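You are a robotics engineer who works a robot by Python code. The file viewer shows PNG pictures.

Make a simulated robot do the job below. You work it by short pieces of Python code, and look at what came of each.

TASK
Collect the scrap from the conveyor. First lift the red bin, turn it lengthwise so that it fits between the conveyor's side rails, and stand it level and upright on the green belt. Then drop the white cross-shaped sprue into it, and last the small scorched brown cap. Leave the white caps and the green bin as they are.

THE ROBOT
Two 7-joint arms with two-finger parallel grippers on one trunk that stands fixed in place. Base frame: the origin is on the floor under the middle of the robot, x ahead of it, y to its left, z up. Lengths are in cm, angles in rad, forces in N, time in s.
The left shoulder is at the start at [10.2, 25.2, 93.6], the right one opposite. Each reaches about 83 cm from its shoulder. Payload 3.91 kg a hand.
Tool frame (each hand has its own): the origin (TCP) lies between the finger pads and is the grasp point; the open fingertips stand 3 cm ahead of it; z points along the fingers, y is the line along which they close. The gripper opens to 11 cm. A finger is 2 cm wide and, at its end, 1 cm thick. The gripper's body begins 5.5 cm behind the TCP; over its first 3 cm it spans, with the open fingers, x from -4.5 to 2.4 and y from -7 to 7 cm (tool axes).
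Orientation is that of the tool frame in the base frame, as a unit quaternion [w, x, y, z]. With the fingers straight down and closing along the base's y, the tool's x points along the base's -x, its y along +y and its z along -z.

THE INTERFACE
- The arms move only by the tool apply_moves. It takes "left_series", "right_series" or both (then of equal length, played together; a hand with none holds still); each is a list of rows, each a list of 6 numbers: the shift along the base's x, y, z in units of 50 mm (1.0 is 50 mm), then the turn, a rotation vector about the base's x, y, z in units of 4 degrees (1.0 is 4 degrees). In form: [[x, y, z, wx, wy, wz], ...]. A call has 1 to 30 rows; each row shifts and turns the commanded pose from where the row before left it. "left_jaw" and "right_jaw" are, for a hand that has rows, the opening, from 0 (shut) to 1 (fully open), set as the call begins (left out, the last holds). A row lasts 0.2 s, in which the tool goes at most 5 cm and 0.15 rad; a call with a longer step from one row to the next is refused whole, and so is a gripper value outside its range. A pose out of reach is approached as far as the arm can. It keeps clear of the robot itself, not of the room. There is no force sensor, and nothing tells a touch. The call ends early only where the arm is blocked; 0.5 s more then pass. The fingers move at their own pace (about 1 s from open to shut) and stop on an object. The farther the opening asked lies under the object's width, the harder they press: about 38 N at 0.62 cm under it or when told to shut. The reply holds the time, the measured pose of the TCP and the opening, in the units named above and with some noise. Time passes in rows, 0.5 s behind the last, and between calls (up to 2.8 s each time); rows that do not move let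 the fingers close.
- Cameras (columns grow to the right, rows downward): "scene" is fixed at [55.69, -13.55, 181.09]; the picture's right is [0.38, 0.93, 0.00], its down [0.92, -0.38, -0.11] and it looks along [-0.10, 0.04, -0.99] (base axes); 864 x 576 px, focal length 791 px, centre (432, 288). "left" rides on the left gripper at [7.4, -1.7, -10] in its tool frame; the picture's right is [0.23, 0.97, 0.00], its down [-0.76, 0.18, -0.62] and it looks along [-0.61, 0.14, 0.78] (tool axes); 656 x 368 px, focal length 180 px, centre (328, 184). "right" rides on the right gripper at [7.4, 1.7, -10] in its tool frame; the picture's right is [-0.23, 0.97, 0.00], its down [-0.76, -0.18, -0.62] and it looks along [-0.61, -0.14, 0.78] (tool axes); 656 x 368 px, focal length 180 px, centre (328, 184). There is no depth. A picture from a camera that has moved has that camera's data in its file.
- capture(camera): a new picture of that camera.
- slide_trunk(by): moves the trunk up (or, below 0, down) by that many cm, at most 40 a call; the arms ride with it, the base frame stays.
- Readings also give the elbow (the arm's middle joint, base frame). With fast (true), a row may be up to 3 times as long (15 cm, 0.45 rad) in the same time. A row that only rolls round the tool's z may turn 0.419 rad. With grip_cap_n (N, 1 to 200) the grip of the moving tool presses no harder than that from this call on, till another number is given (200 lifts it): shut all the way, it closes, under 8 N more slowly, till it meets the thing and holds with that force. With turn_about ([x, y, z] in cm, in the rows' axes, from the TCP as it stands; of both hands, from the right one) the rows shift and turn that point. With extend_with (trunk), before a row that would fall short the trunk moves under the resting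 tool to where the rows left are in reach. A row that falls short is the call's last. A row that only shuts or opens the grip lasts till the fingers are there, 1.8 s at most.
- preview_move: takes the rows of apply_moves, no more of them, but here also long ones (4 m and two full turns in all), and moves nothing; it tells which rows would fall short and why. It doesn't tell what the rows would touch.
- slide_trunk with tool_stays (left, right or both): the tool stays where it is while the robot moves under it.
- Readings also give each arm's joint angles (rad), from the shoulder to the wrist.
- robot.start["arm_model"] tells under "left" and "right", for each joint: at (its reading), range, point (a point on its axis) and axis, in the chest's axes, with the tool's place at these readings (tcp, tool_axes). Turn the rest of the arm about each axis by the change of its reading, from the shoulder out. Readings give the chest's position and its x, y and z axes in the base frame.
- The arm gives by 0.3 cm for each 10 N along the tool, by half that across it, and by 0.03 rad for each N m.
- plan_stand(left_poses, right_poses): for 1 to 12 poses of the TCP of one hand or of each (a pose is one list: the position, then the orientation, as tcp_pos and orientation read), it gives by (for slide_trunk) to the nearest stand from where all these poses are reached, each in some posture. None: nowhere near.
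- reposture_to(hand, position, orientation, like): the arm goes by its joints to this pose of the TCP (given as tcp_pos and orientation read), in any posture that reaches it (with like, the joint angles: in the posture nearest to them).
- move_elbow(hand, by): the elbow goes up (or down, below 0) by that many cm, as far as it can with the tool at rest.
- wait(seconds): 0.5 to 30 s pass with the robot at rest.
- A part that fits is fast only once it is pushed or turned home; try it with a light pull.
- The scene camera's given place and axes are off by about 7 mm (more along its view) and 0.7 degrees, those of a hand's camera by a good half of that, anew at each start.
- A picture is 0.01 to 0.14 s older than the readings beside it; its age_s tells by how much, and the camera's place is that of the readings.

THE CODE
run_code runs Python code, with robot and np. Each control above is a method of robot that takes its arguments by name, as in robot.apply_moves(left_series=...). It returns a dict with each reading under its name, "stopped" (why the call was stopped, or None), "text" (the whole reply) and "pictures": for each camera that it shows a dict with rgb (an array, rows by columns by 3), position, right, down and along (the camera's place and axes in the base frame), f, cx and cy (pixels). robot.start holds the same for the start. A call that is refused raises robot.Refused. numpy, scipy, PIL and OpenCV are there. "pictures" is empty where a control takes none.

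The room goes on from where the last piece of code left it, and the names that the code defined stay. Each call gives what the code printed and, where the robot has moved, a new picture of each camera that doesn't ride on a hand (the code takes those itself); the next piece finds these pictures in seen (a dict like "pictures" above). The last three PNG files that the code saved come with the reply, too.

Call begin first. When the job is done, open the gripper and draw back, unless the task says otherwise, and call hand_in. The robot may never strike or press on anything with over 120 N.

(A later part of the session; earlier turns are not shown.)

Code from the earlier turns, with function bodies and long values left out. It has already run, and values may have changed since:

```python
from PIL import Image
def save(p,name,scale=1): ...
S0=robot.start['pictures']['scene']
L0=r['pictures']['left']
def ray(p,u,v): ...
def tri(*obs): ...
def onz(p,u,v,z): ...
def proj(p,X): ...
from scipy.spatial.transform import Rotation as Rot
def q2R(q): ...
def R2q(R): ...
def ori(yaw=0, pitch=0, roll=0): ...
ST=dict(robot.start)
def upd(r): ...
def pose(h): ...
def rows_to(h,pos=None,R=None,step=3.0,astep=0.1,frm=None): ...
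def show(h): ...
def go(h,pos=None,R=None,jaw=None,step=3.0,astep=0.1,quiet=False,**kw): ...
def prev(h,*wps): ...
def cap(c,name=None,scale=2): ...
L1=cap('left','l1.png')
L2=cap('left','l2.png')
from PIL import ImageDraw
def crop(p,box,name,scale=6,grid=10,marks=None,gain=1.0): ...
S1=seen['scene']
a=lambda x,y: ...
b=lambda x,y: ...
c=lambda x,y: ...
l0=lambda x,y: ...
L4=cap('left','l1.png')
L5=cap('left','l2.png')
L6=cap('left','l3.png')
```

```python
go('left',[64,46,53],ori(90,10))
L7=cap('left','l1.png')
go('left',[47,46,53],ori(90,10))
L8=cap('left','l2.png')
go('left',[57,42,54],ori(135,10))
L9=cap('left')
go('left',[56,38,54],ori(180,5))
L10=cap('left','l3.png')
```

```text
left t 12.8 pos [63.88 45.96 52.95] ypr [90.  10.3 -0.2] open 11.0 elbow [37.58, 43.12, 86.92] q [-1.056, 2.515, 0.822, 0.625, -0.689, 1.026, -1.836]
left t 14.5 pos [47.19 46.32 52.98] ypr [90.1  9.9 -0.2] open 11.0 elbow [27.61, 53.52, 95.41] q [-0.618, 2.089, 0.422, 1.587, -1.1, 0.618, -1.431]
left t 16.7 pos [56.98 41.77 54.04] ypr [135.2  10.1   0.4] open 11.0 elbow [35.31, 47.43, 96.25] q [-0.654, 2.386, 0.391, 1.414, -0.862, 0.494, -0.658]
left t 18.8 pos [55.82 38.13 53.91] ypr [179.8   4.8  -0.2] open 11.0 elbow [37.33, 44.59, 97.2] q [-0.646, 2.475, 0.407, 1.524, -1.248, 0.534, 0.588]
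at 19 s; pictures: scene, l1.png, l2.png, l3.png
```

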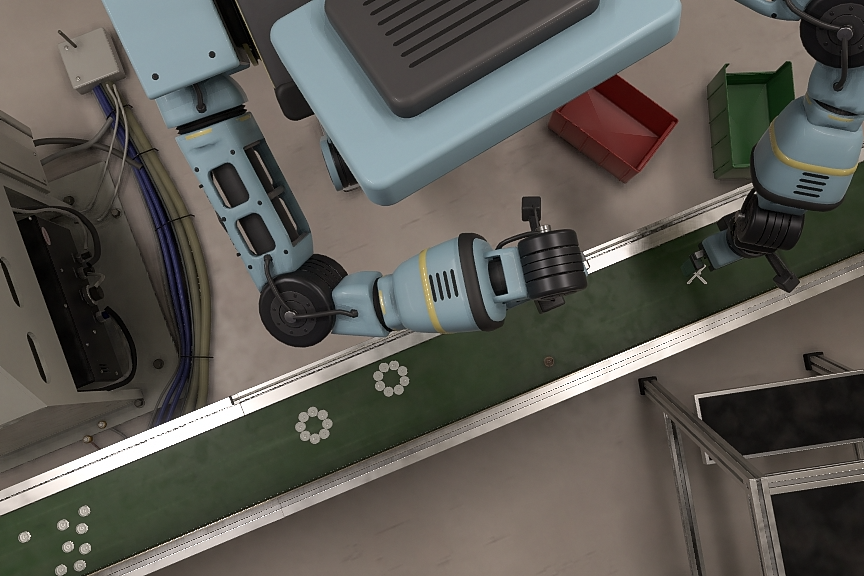

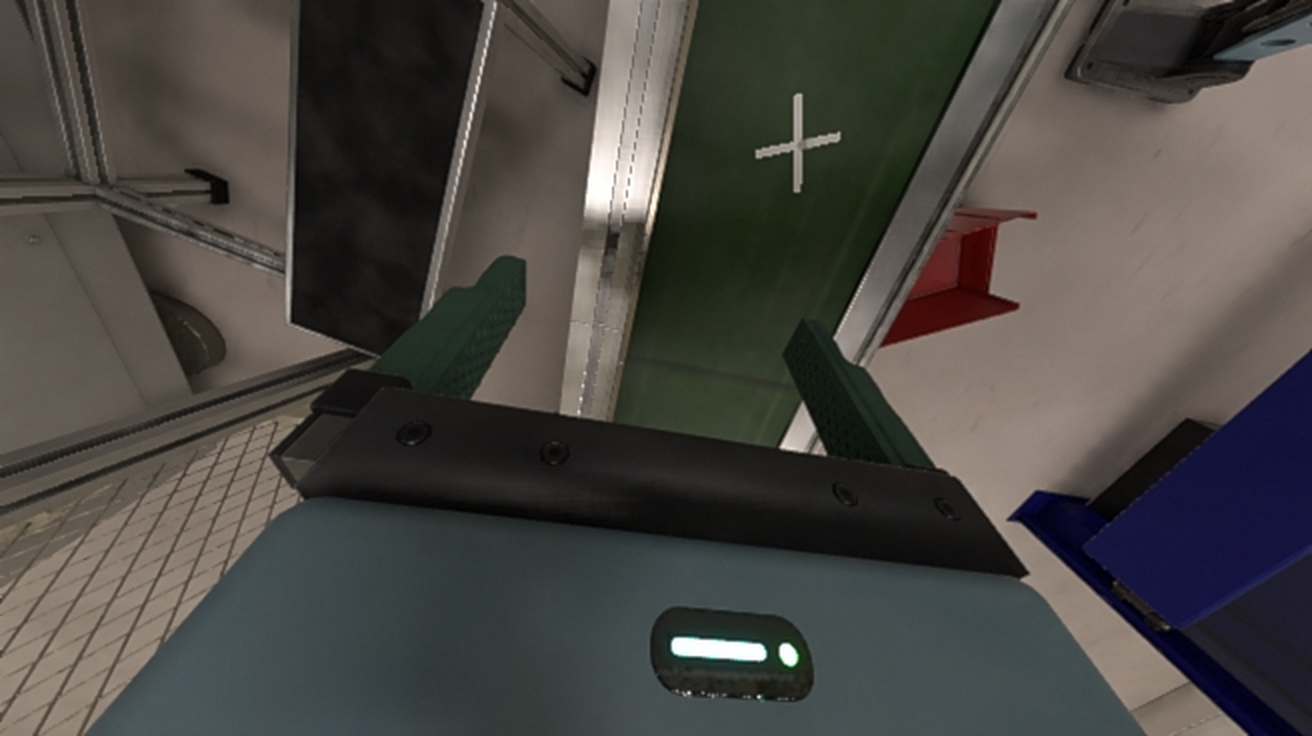

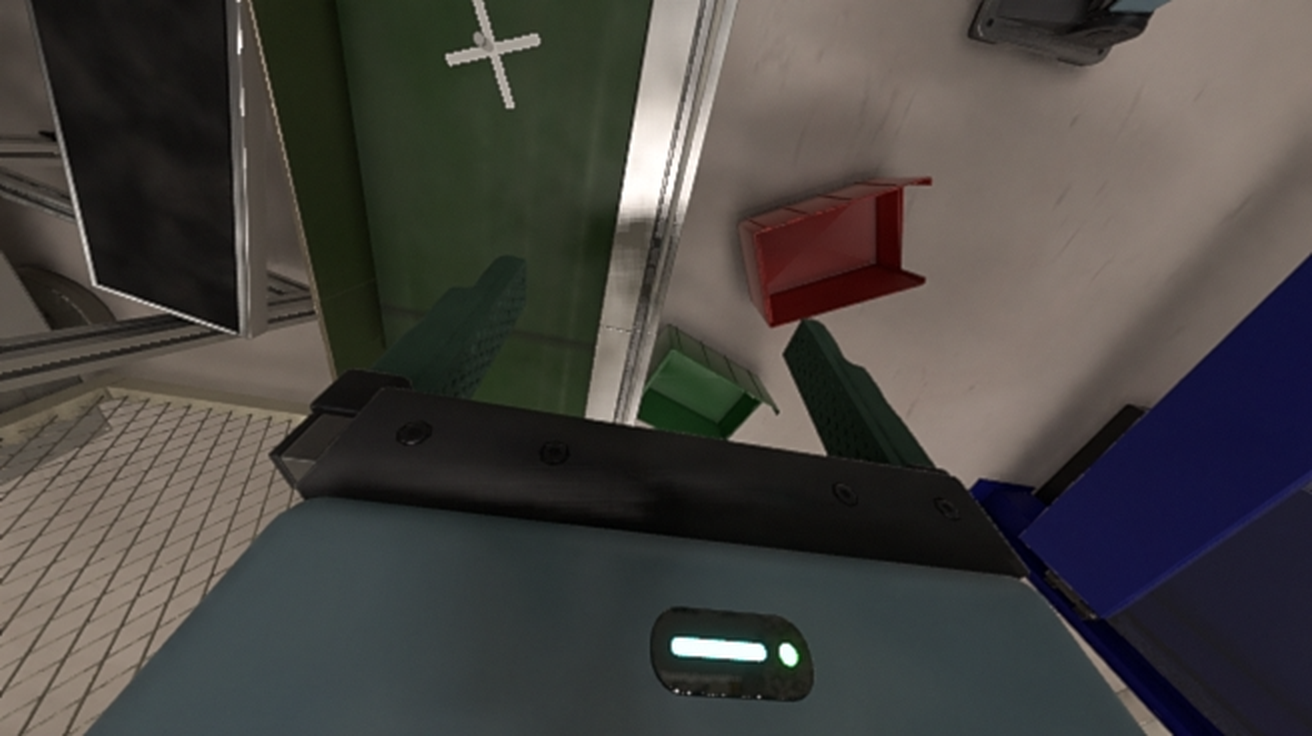

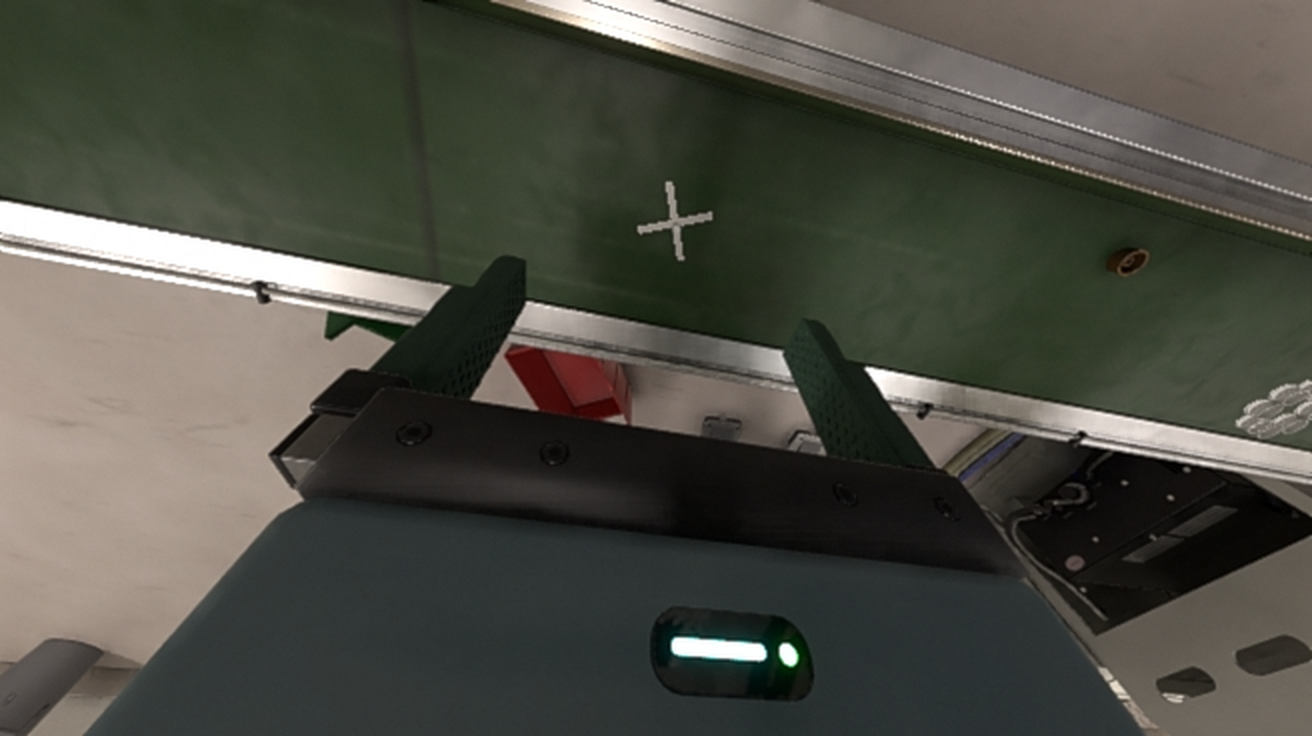

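```python
from scipy.optimize import least_squares
h=lambda p,x,y:(p,x/2,y/2)
OBS={
'A':[h(L4,551,208),h(L5,628,196),h(L6,698,181),h(L7,840,135),h(L8,540,39),h(L10,681,260)],
'B':[h(L4,591,235),h(L5,638,244),h(L6,670,226),h(L7,797,192),h(L8,511,108),h(L10,637,231)],
'C':[h(L4,568,270),h(L5,594,254),h(L6,627,197),h(L7,755,155),h(L8,446,61),h(L10,669,182)],
'D':[h(L4,531,246),h(L5,582,205),h(L6,656,148),h(L7,798,94),h(L10,712,215)],
'BR':[a(328,870),b(344,900),c(733,783),l0(721,169),h(L8,753,222)],
'BL':[a(670,754),b(697,790),c(1005,425),l0(819,136),h(L5,875,215),h(L8,771,326)],
'FR':[a(126,238),b(84,234),h(L8,931,180),h(L7,1036,214),h(L6,958,228)],
'FL':[a(524,101),b(526,73),h(L5,993,42),h(L8,925,281),h(L7,1019,306),h(L6,950,313)],
'cap':[h(L4,129,205),h(L10,1131,263),(S0,549.3,361.5),h(L1,126,631)],
'gFL':[h(L0,997,163),h(L1,934,297),h(L2,943,328),h(L4,1002,30),h(L5,938,350),(S0,790.5,61.3)],
}
sc=lambda x,y:(S0,500+x/4,y/4)
OBS['A'].append(sc(745,1061));OBS['B'].append(sc(824,1061));OBS['C'].append(sc(828,1136));OBS['D'].append(sc(751,1136))
def kind(p): return 'scene' if p['f']>500 else 'left'
def corr(p,x):
    M=np.c_[p['right'],p['down'],p['along']]
    M2=M@Rot.from_rotvec(x[3:6]).as_matrix()
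    q=dict(p);q['position']=np.array(p['position'])+M@x[:3];q['right'],q['down'],q['along']=M2.T
    return q
def ba(OBS):
    names=list(OBS)
    X0=np.concatenate([tri(*OBS[n])[0] for n in names])
    def res(x):
        r=[]
        for i,n in enumerate(names):
            X=x[12+3*i:15+3*i]
            for p,u,v in OBS[n]:
                q=corr(p,x[0:6] if kind(p)=='left' else x[6:12])
                r+=list((proj(q,X)-[u,v])/0.6)
        r+=list(x[0:3]/0.3)+list(x[3:6]/0.006)+list(x[6:9]/0.6)+list(x[9:12]/0.01)
        return np.array(r)
    s=least_squares(res,np.r_[np.zeros(12),X0],loss='soft_l1')
    print('cal',s.x[:12].round(4),'rms',np.sqrt(np.mean(s.fun**2)))
    P={n:s.x[12+3*i:15+3*i] for i,n in enumerate(names)}
    k=0
    for n in names:
        m=len(OBS[n]);print(n,P[n].round(2),(np.linalg.norm(s.fun[k:k+2*m].reshape(-1,2),axis=1)*0.6).round(1));k+=2*m
    return s.x[:6],s.x[6:12],P
CL,CS,P=ba(OBS)
print(np.linalg.norm(P['BR']-P['BL']),np.linalg.norm(P['FR']-P['FL']),np.linalg.norm(P['BR']-P['FR']),np.linalg.norm(P['BL']-P['FL']))
```

```text
cal [-2.846e-01  6.850e-02  3.280e-02 -3.600e-03 -7.700e-03  4.500e-03
  4.440e-01 -6.165e-01  2.490e-02 -6.000e-04 -0.000e+00  3.900e-03] rms 1.0979349842377277
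A [55.23 36.51 40.23] [0.7 0.6 0.5 0.6 0.3 0.4 0.3]
B [56.5  39.71 40.33] [1.6 0.6 0.6 0.2 0.5 0.9 0.3]
C [59.68 38.45 40.43] [0.5 0.5 0.3 0.1 0.4 0.4 0.1]
D [58.4  35.3  40.37] [0.6 0.4 0.2 0.2 0.4 0.2]
BR [32.62 45.32 12.21] [0.1 0.3 0.3 1.1 5.9]
BL [25.33 57.85 12.57] [0.5 0.3 0.5 0.7 0.1 0.9]
FR [12.38 34.01 12.48] [0.6 0.6 0.5 0.1 0.6]
FL [ 5.28 46.27 12.29] [1.1 0.9 0.2 0.4 1.1 0.5]
cap [61.56  6.8  40.8 ] [0.5 0.2 0.3 0.8]
gFL [22.62 86.16 12.44] [0.4 0.5 0.9 0.5 0.6 0.5]
14.506468159757627 14.175777282982049 23.19036022389313 23.160326245663242
at 19 s; pictures: none, as the robot has not moved
```

```python
import cv2
def C(p):
    if p['f']>500: return corr(p,CS)
    return corr(p,CL)
def rect(p,z,xr,yr,res=0.05,cal=True):
    q=C(p) if cal else p
    xs=np.arange(xr[0],xr[1],res);ys=np.arange(yr[0],yr[1],res)
    X,Y=np.meshgrid(xs,ys)   # columns x, rows y
    D=np.stack([X,Y,np.full_like(X,z)],-1)-q['position']
    Z=D@q['along'];U=q['cx']+q['f']*(D@q['right'])/Z-0.5;V=q['cy']+q['f']*(D@q['down'])/Z-0.5
    return cv2.remap(p['rgb'],U.astype(np.float32),V.astype(np.float32),cv2.INTER_CUBIC)
def strip(ps,z,xr,yr,name,res=0.025):
    ims=[rect(p,z,xr,yr,res) for p in ps]
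    im=Image.fromarray(np.vstack(ims));d=ImageDraw.Draw(im)
    for i,p in enumerate(ps):
        y0=i*ims[0].shape[0]
        for x in range(int(np.ceil(xr[0])),int(xr[1])):
            X=(x-xr[0])/res;d.line([X,y0,X,y0+8],fill=(255,255,0));d.text((X+2,y0+6),str(x),fill=(255,255,0))
        print(i,C(p)['position'].round(2))
    im.save(name)
strip([L8,L4,L6,L7,L10,S0],40.0,(42,76),(40,44),'a.png')
strip([L8,L4,L6,L7,L10,S0],40.0,(42,76),(50,54),'b.png')
```

```text
0 [49.11 40.85 64.  ]
1 [53.69 43.07 71.7 ]
2 [59.05 36.7  67.03]
3 [65.77 40.63 64.1 ]
4 [62.15 40.07 64.62]
5 [ 55.29 -12.91 181.13]
0 [49.11 40.85 64.  ]
1 [53.69 43.07 71.7 ]
2 [59.05 36.7  67.03]
3 [65.77 40.63 64.1 ]
4 [62.15 40.07 64.62]
5 [ 55.29 -12.91 181.13]
at 19 s; pictures: a.png, b.png
```

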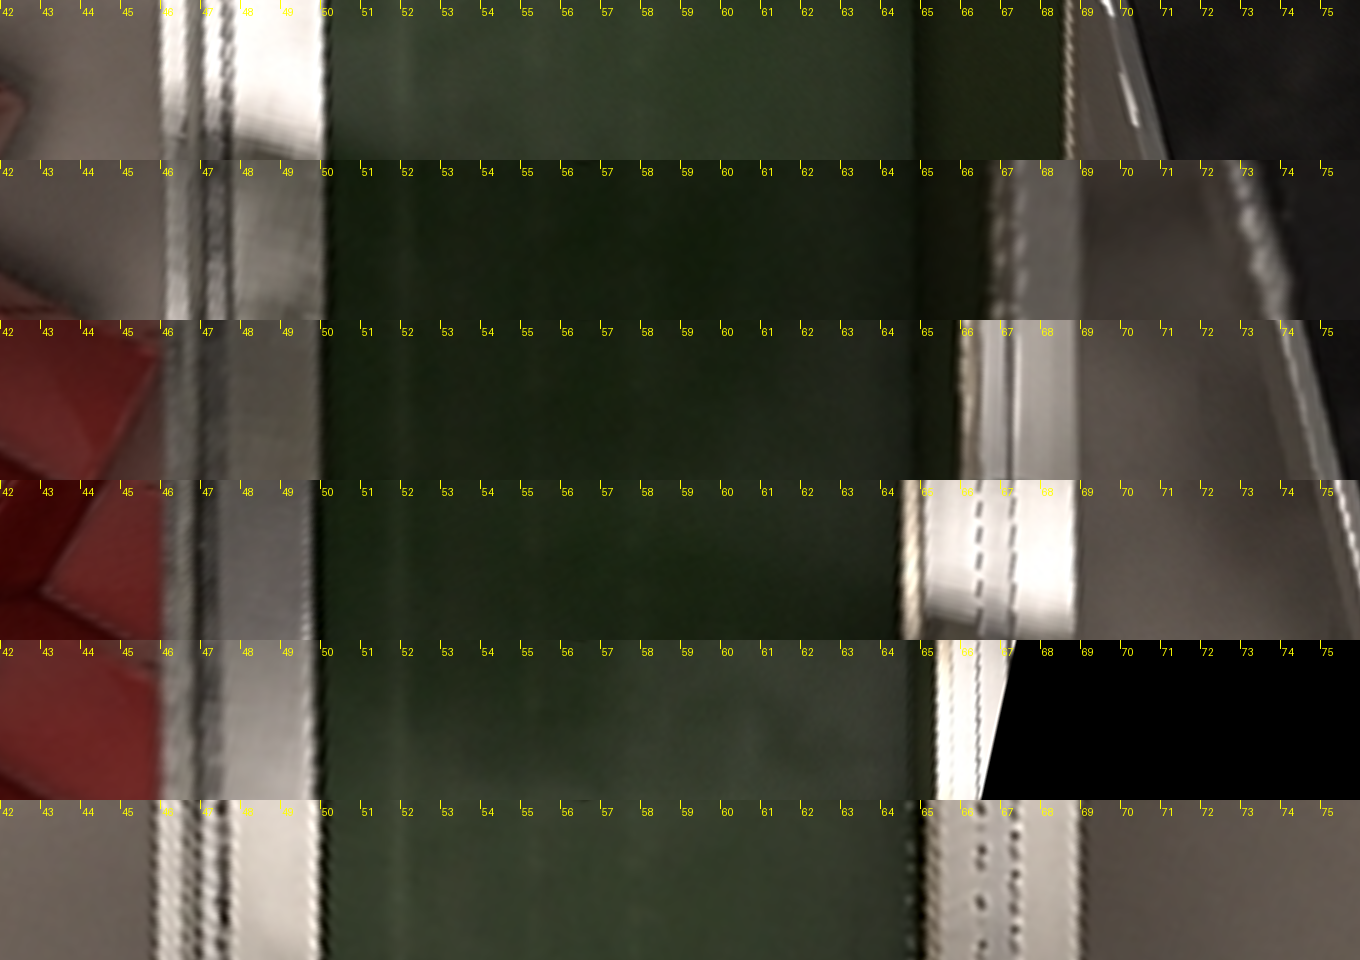

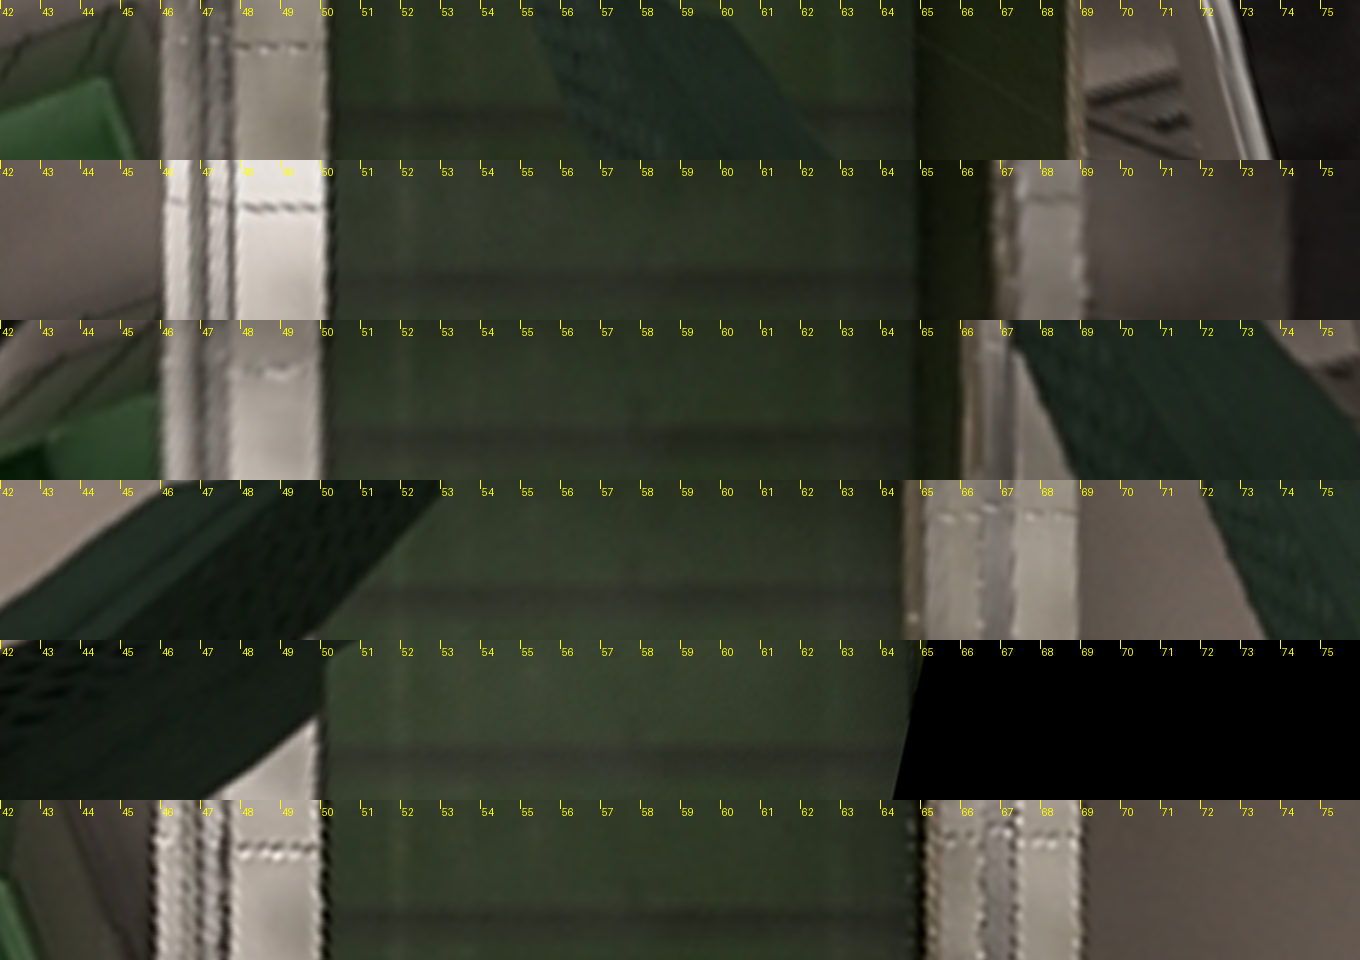

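```python
def ps(p,R): return list(map(float,p))+R2q(R)
for nm,g,pl in (('leftwall',[15.7,52.3,9],[50.3,62,49]),('rightwall',[22.9,39.9,9],[64.6,62,49])):
    print(nm,robot.plan_stand(left_poses=[ps(g,ori(30))])['text'])
    print(nm,robot.plan_stand(left_poses=[ps(pl,ori(90))])['text'])
    print(nm,robot.plan_stand(left_poses=[ps(g,ori(30)),ps([g[0],g[1],58],ori(30)),ps([pl[0],pl[1],58],ori(90)),ps(pl,ori(90))])['text'])
prev('right',([40,-30,80],ori(0)))
print(ST['trunk travel left (down, up)'],ST['chest position'])
print(onz(C(S1),535+632/7,60+866/7,0),onz(C(S1),535+92/7,60+458/7,0))
```

```text
leftwall by: -10.0
leftwall by: -10.0
leftwall by: -10.0
rightwall by: -10.0
rightwall by: None
rightwall by: None
4 every row is in reach
[-19.6, 31.8] [8.64, -0.0, 95.09]
[32.24 45.33  0.  ] [12.53 34.22  0.  ]
at 19 s; pictures: scene
```

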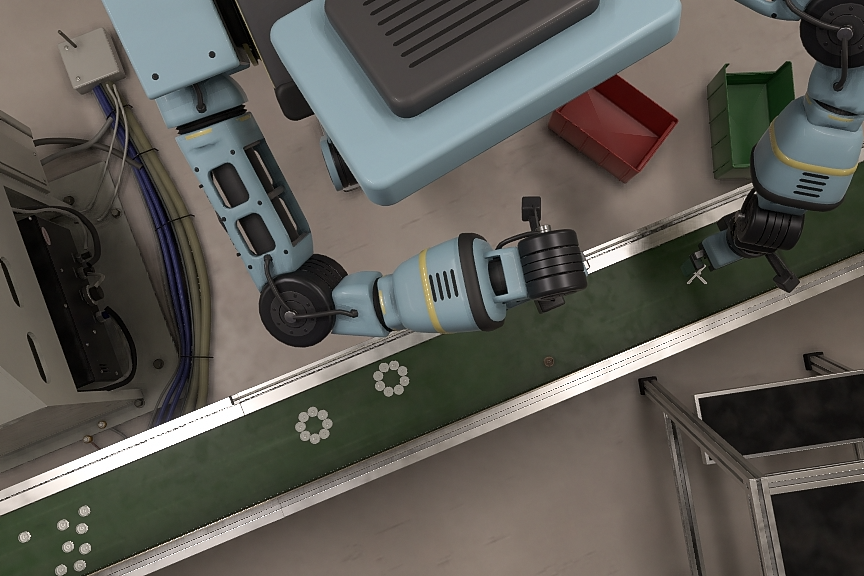

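```python
go('right',[47,-16,82],ori(0))
go('left',[52,42,62],ori(100,0))
go('left',[30,52,60],ori(30,0))
r=upd(robot.slide_trunk(by=-12));print(r['text'])
L11=cap('left','l1.png')
```

```text
right t 20.9 pos [ 46.95 -16.01  82.12] ypr [0.  0.1 0.1] open 10.98 elbow [37.2, -44.59, 95.29] q [2.279, 0.716, -1.372, 2.044, -1.452, 1.752, -1.799]
left t 24.0 pos [52.12 42.09 62.  ] ypr [ 1.001e+02 -1.000e-01  2.000e-01] open 11.0 elbow [29.34, 51.88, 99.46] q [-0.452, 2.157, 0.56, 1.702, -1.374, 0.92, -0.867]
left t 27.1 pos [29.79 52.08 60.33] ypr [29.8  0.1 -0.3] open 11.0 elbow [-0.69, 55.47, 84.45] q [-0.332, 1.075, 0.75, 2.135, -1.953, 1.442, -2.426]
t: 29.1
left_tcp_pos: [29.85, 51.94, 48.22]
left_orientation: [0.001, -0.257, 0.966, -0.003]
left_opening: 11.0
left_joint angles: [-0.374, 0.986, 0.894, 2.22, -1.946, 1.431, -2.459]
left_elbow: [-0.65, 54.01, 72.17]
right_tcp_pos: [46.97, -16.07, 70.09]
right_orientation: [-0.001, 0.0, 1.0, 0.0]
right_opening: 10.98
right_joint angles: [2.152, 0.651, -1.023, 2.166, -1.487, 2.009, -1.658]
right_elbow: [41.61, -43.23, 75.71]
trunk travel left (down, up): [-7.6, 43.8]
chest position: [12.5, 0.02, 81.95]
chest axes: [[0.6938, 0.0, -0.7202], [0.0, 1.0, 0.0], [0.7202, 0.0, 0.6938]]
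at 29 s; pictures: scene, l1.png
```

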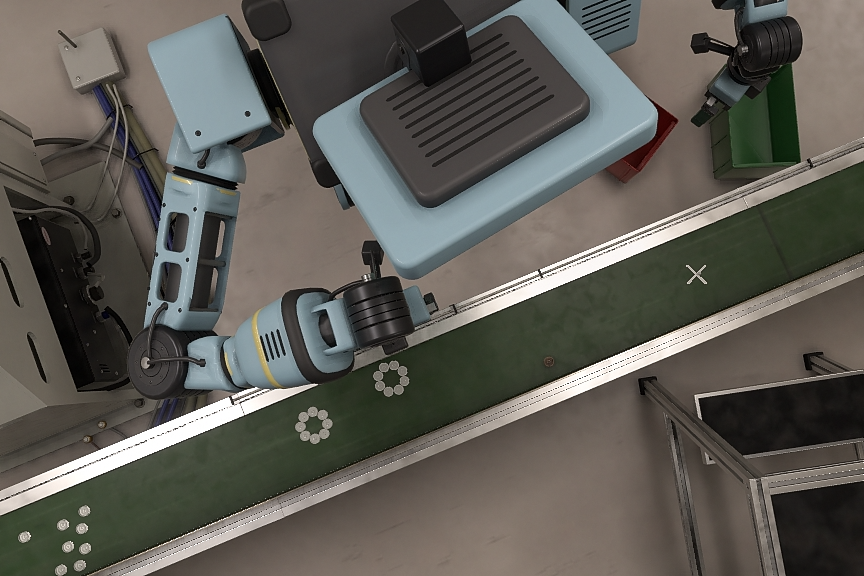

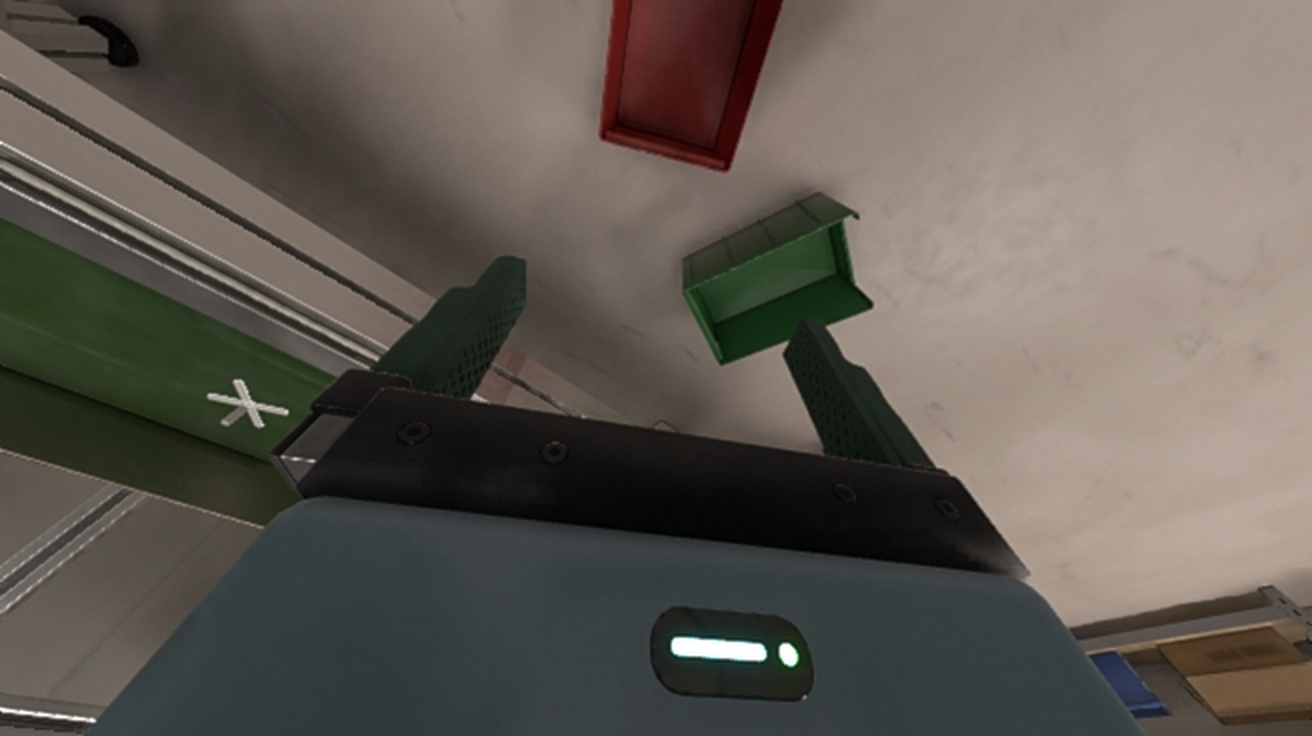

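```python
def side(s,l=0,z=24):
    u=np.array([np.cos(np.radians(29.8)),np.sin(np.radians(29.8)),0]);n=np.array([-u[1],u[0],0])
    return np.array([18.9,45.87,z])+s*n+l*u
prev('left',(side(1.7,0,24),ori(30,15)),(side(16,0,24),ori(30,15)),(side(-12,2,24),ori(30,15)))
go('left',side(1.7,0,24),ori(30,18))
L12=cap('left','l1.png')
go('left',side(16,0,24),ori(30,18))
L13=cap('left','l2.png')
go('left',side(-12,2,24),ori(30,18))
L14=cap('left','l3.png')
```

```text
8 every row is in reach
left t 31.5 pos [17.9  47.42 23.86] ypr [29.7 18.1 -0.1] open 11.0 elbow [1.77, 51.86, 64.36] q [0.014, 0.93, -0.042, 1.693, -2.107, 1.086, -2.587]
left t 33.1 pos [11.11 59.7  24.19] ypr [30.2 18.1  0.1] open 11.0 elbow [4.1, 55.42, 69.76] q [-0.134, 1.131, -0.087, 1.358, -1.634, 0.799, -3.018]
left t 35.5 pos [26.79 36.49 23.84] ypr [30.2 18.2  0.3] open 11.0 elbow [8.54, 50.17, 59.05] q [0.436, 0.894, -0.429, 1.789, -2.231, 1.243, -2.225]
at 36 s; pictures: scene, l1.png, l2.png, l3.png
```

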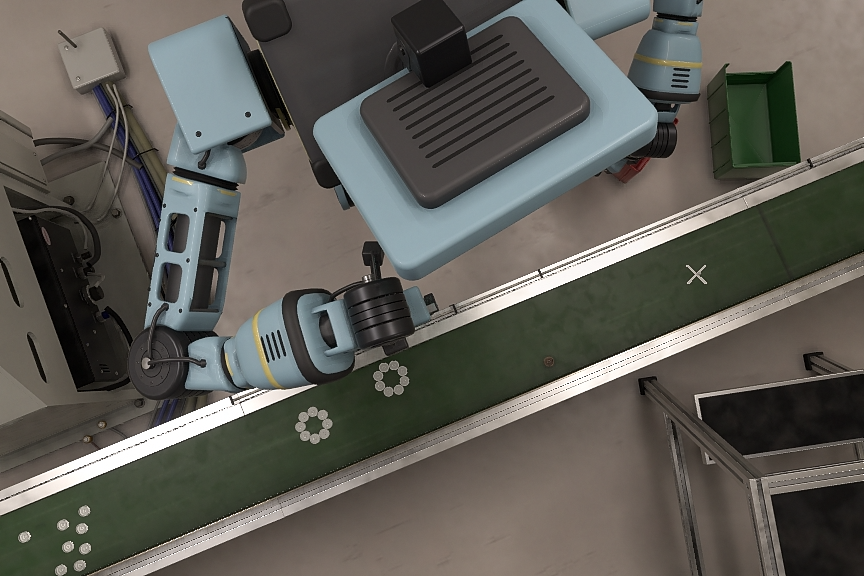

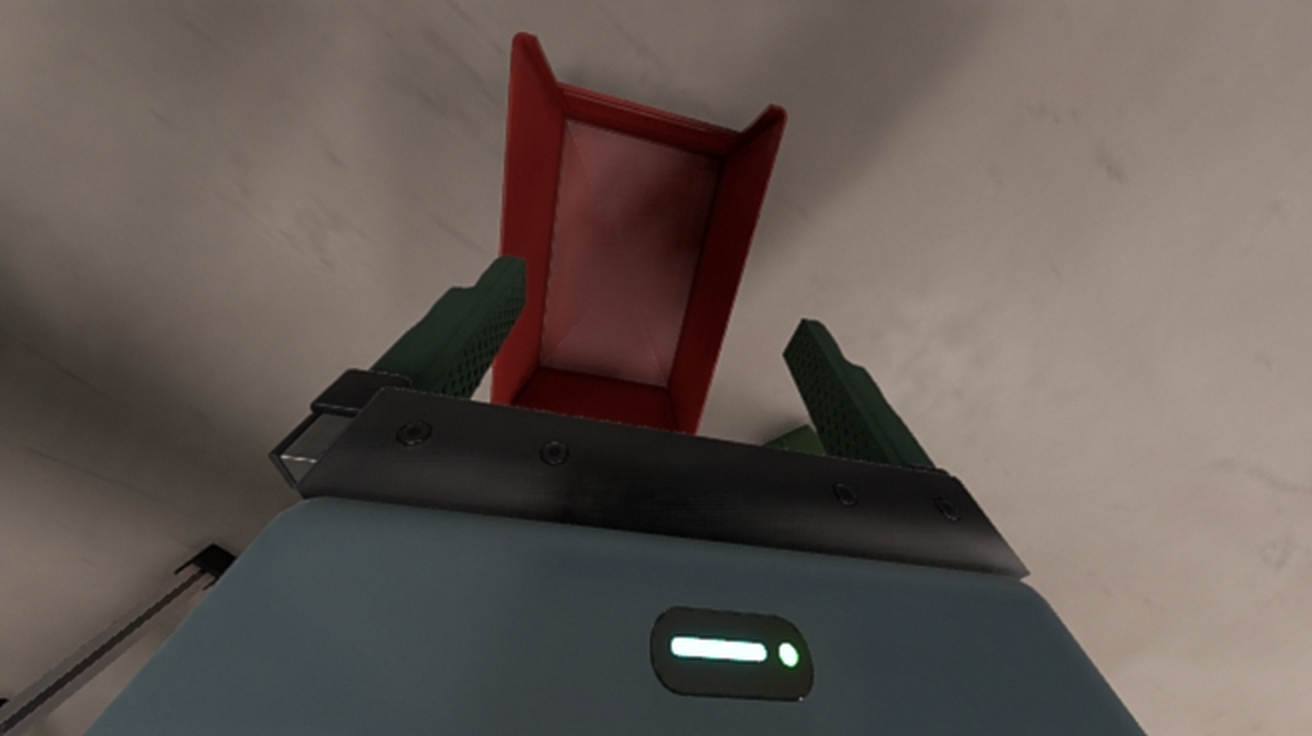

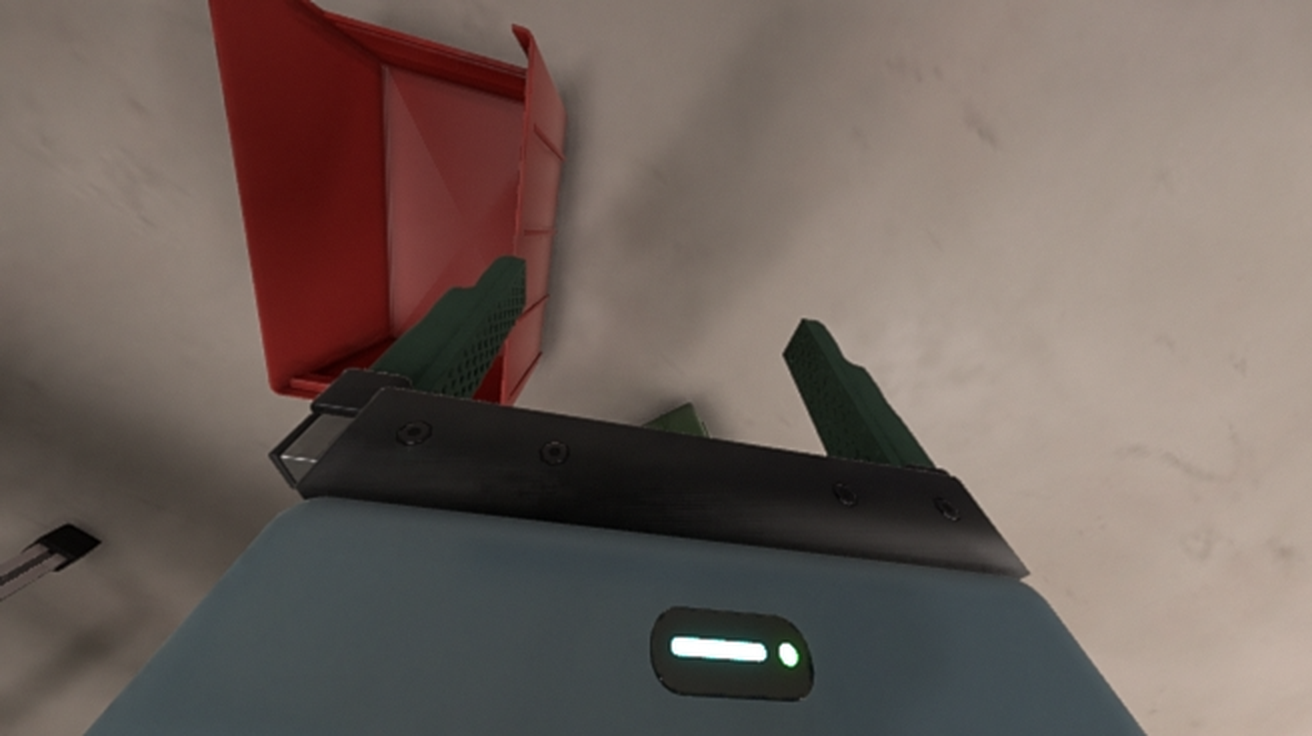

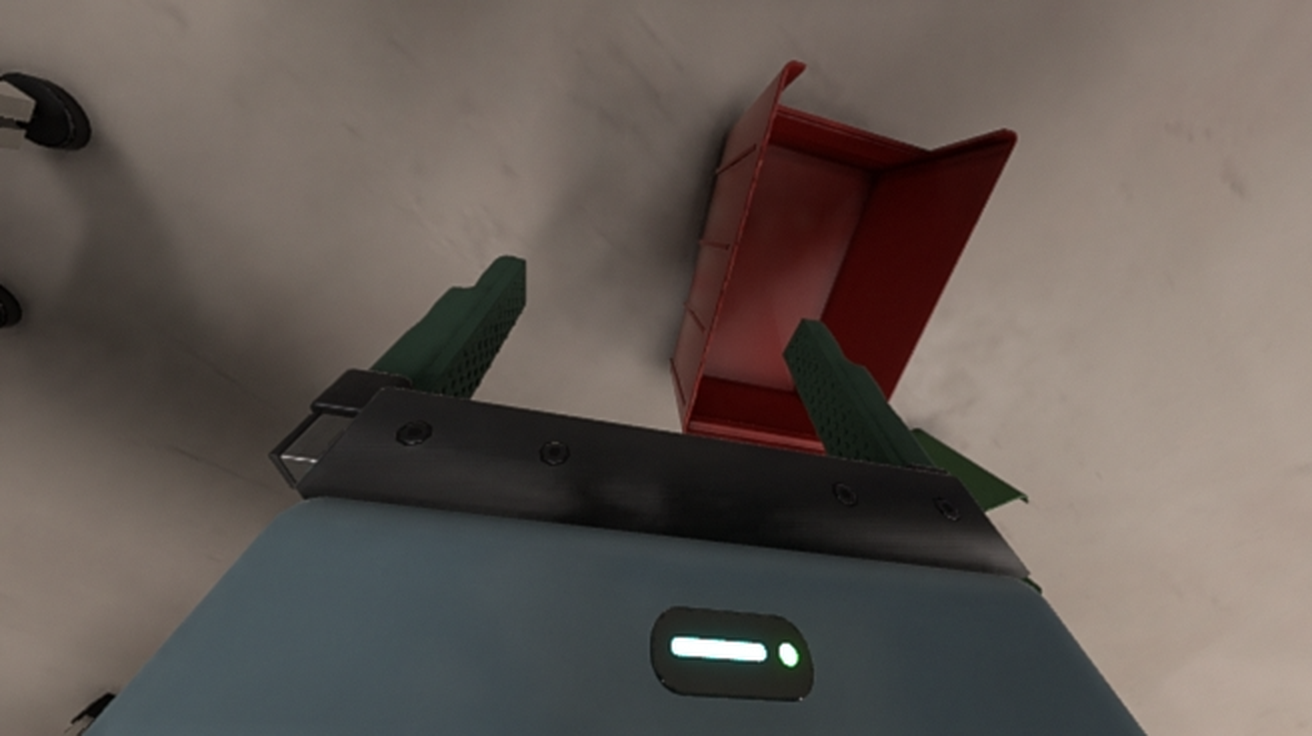

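```python
def rectf(p,O,ex,ey,xr,yr,res=0.03,cal=True,gain=1.4):
    q=C(p) if cal else p
    xs=np.arange(xr[0],xr[1],res);ys=np.arange(yr[0],yr[1],res)
    X,Y=np.meshgrid(xs,ys)
    D=np.array(O)+X[...,None]*np.array(ex)+Y[...,None]*np.array(ey)-q['position']
    Z=D@q['along'];U=q['cx']+q['f']*(D@q['right'])/Z-0.5;V=q['cy']+q['f']*(D@q['down'])/Z-0.5
    a_=cv2.remap(p['rgb'],U.astype(np.float32),V.astype(np.float32),cv2.INTER_CUBIC)
    im=Image.fromarray(np.clip(a_*gain,0,255).astype(np.uint8));d=ImageDraw.Draw(im)
    for y in range(int(np.ceil(yr[0])),int(yr[1])+1):
        Yp=(y-yr[0])/res;d.line([0,Yp,6,Yp],fill=(255,255,0));d.text((8,Yp-4),str(y),fill=(255,255,0))
        for x in range(int(np.ceil(xr[0])),int(xr[1])+1):
            Xp=(x-xr[0])/res;d.point([Xp,Yp],fill=(0,255,255));d.point([Xp,Yp+1],fill=(0,255,255))
    for x in range(int(np.ceil(xr[0])),int(xr[1])+1):
        Xp=(x-xr[0])/res;d.line([Xp,0,Xp,6],fill=(255,255,0));d.text((Xp+2,6),str(x),fill=(255,255,0))
    return np.array(im)
u=np.array([np.cos(np.radians(29.8)),np.sin(np.radians(29.8)),0]);n=np.array([-u[1],u[0],0])
for z,nm in((0,'a.png'),(12.4,'b.png')):
    Image.fromarray(np.hstack([rectf(p,[18.9,45.87,z],n,u,(-9,9),(-13,13),0.035) for p in (L14,L12,L13)])).save(nm)
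for p in (L14,L12,L13):
    d=C(p)['position']-[18.9,45.87,0];print(d@n,d@u,d[2])
```

```text
-13.86560994485153 -1.6400255307427345 35.732879880568575
-0.003934506612566692 -3.7747409549321347 35.74360691483895
13.970906631047264 -3.663501241055995 35.94374402886117
at 36 s; pictures: a.png, b.png
```

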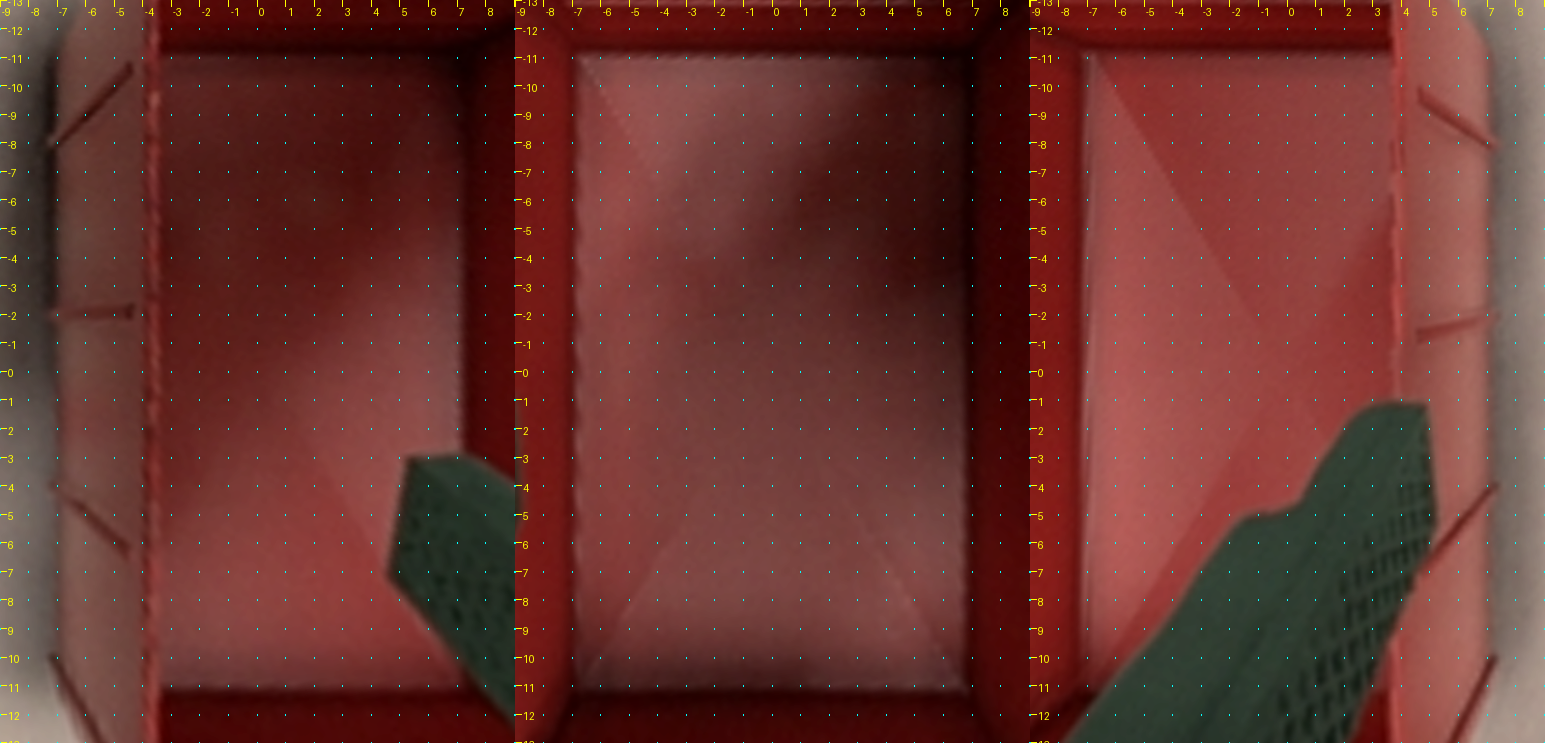

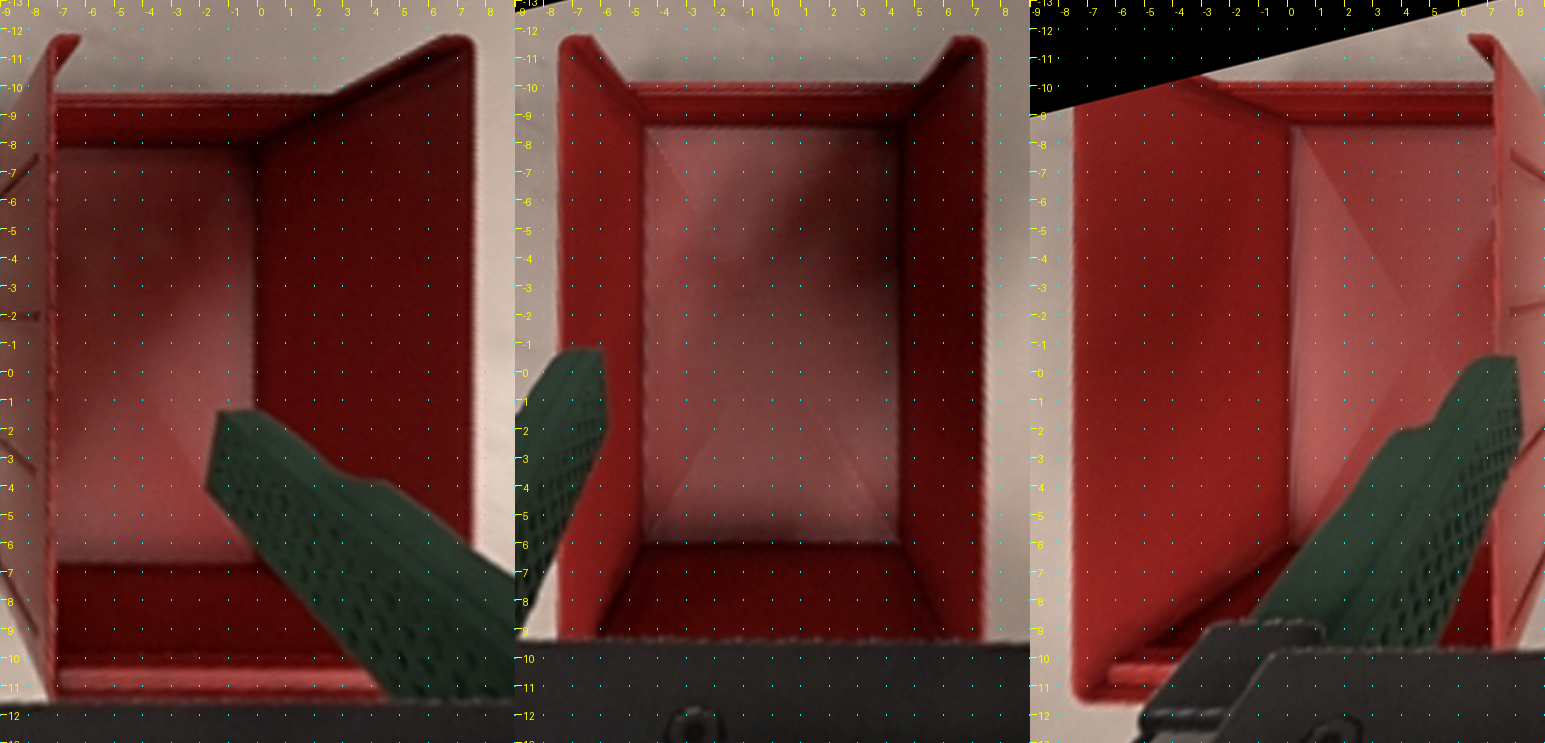

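```python
Rg=ori(29.8,0,-1.7)
G=side(7.25,0.8,9.0)
prev('left',(side(7.5,0.8,19),Rg),(G,Rg))
go('left',side(7.5,0.8,22),Rg,jaw=0.4)
go('left',side(7.45,0.8,17),Rg)
L15=cap('left','l1.png')
```

```text
5 every row is in reach
left t 37.4 pos [15.71 52.8  22.27] ypr [29.9  0.  -1.8] open 4.38 elbow [2.69, 54.73, 69.41] q [-0.175, 1.098, -0.166, 1.63, -2.243, 0.464, -2.384]
left t 38.2 pos [15.88 52.65 16.87] ypr [29.9  0.1 -1.7] open 4.38 elbow [2.88, 52.42, 63.85] q [0.079, 0.979, -0.349, 1.408, -2.176, 0.452, -2.548]
at 38 s; pictures: scene, l1.png
```

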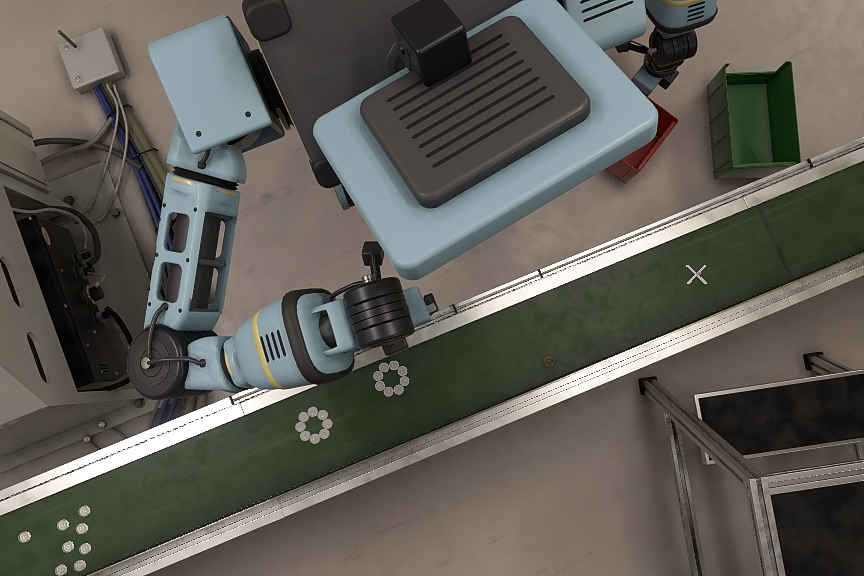

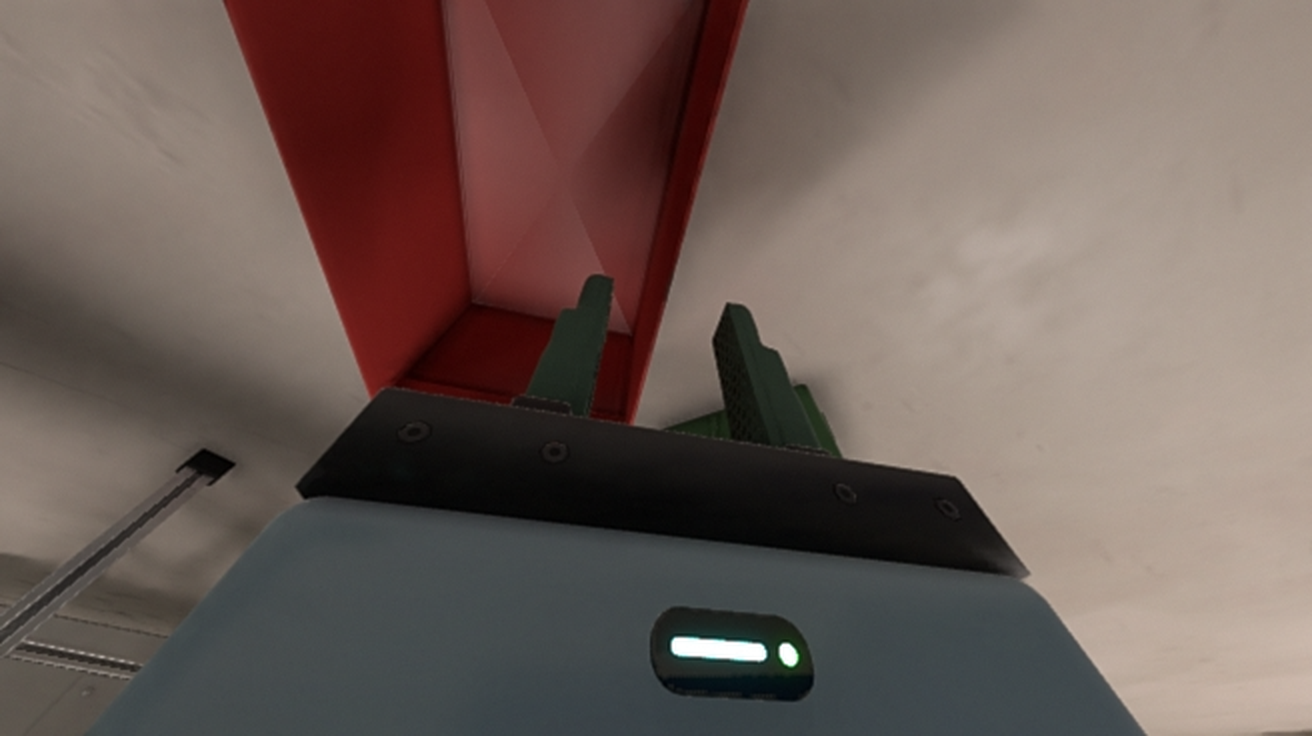

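```python
def jaw(h,v,n=1,**kw):
    r=upd(robot.apply_moves(**{h+'_series':[[0]*6]*n,h+'_jaw':v},**kw))
    if r['stopped']: print('STOPPED',r['stopped'])
    show(h);return r
go('left',G,Rg,step=1.5)
print('G',G)
L16=cap('left','l1.png')
jaw('left',0.12)
jaw('left',0.0)
L17=cap('left','l2.png')
PG=pose('left')
```

```text
left t 39.9 pos [16.08 52.5   9.02] ypr [29.3 -0.1 -1.8] open 4.38 elbow [5.97, 47.63, 56.81] q [0.386, 0.782, -0.536, 0.972, -1.908, 0.382, -2.965]
G [15.99115115 52.55887871  9.        ]
left t 40.4 pos [16.03 52.53  9.01] ypr [29.4 -0.3 -1.4] open 1.31 elbow [6.37, 47.62, 57.23] q [0.382, 0.782, -0.536, 0.977, -1.936, 0.374, -2.937]
left t 41.0 pos [15.96 52.59  9.07] ypr [29.4 -0.3 -1.4] open 0.28 elbow [6.37, 47.62, 57.23] q [0.382, 0.782, -0.536, 0.977, -1.939, 0.374, -2.936]
at 41 s; pictures: scene, l1.png, l2.png
```

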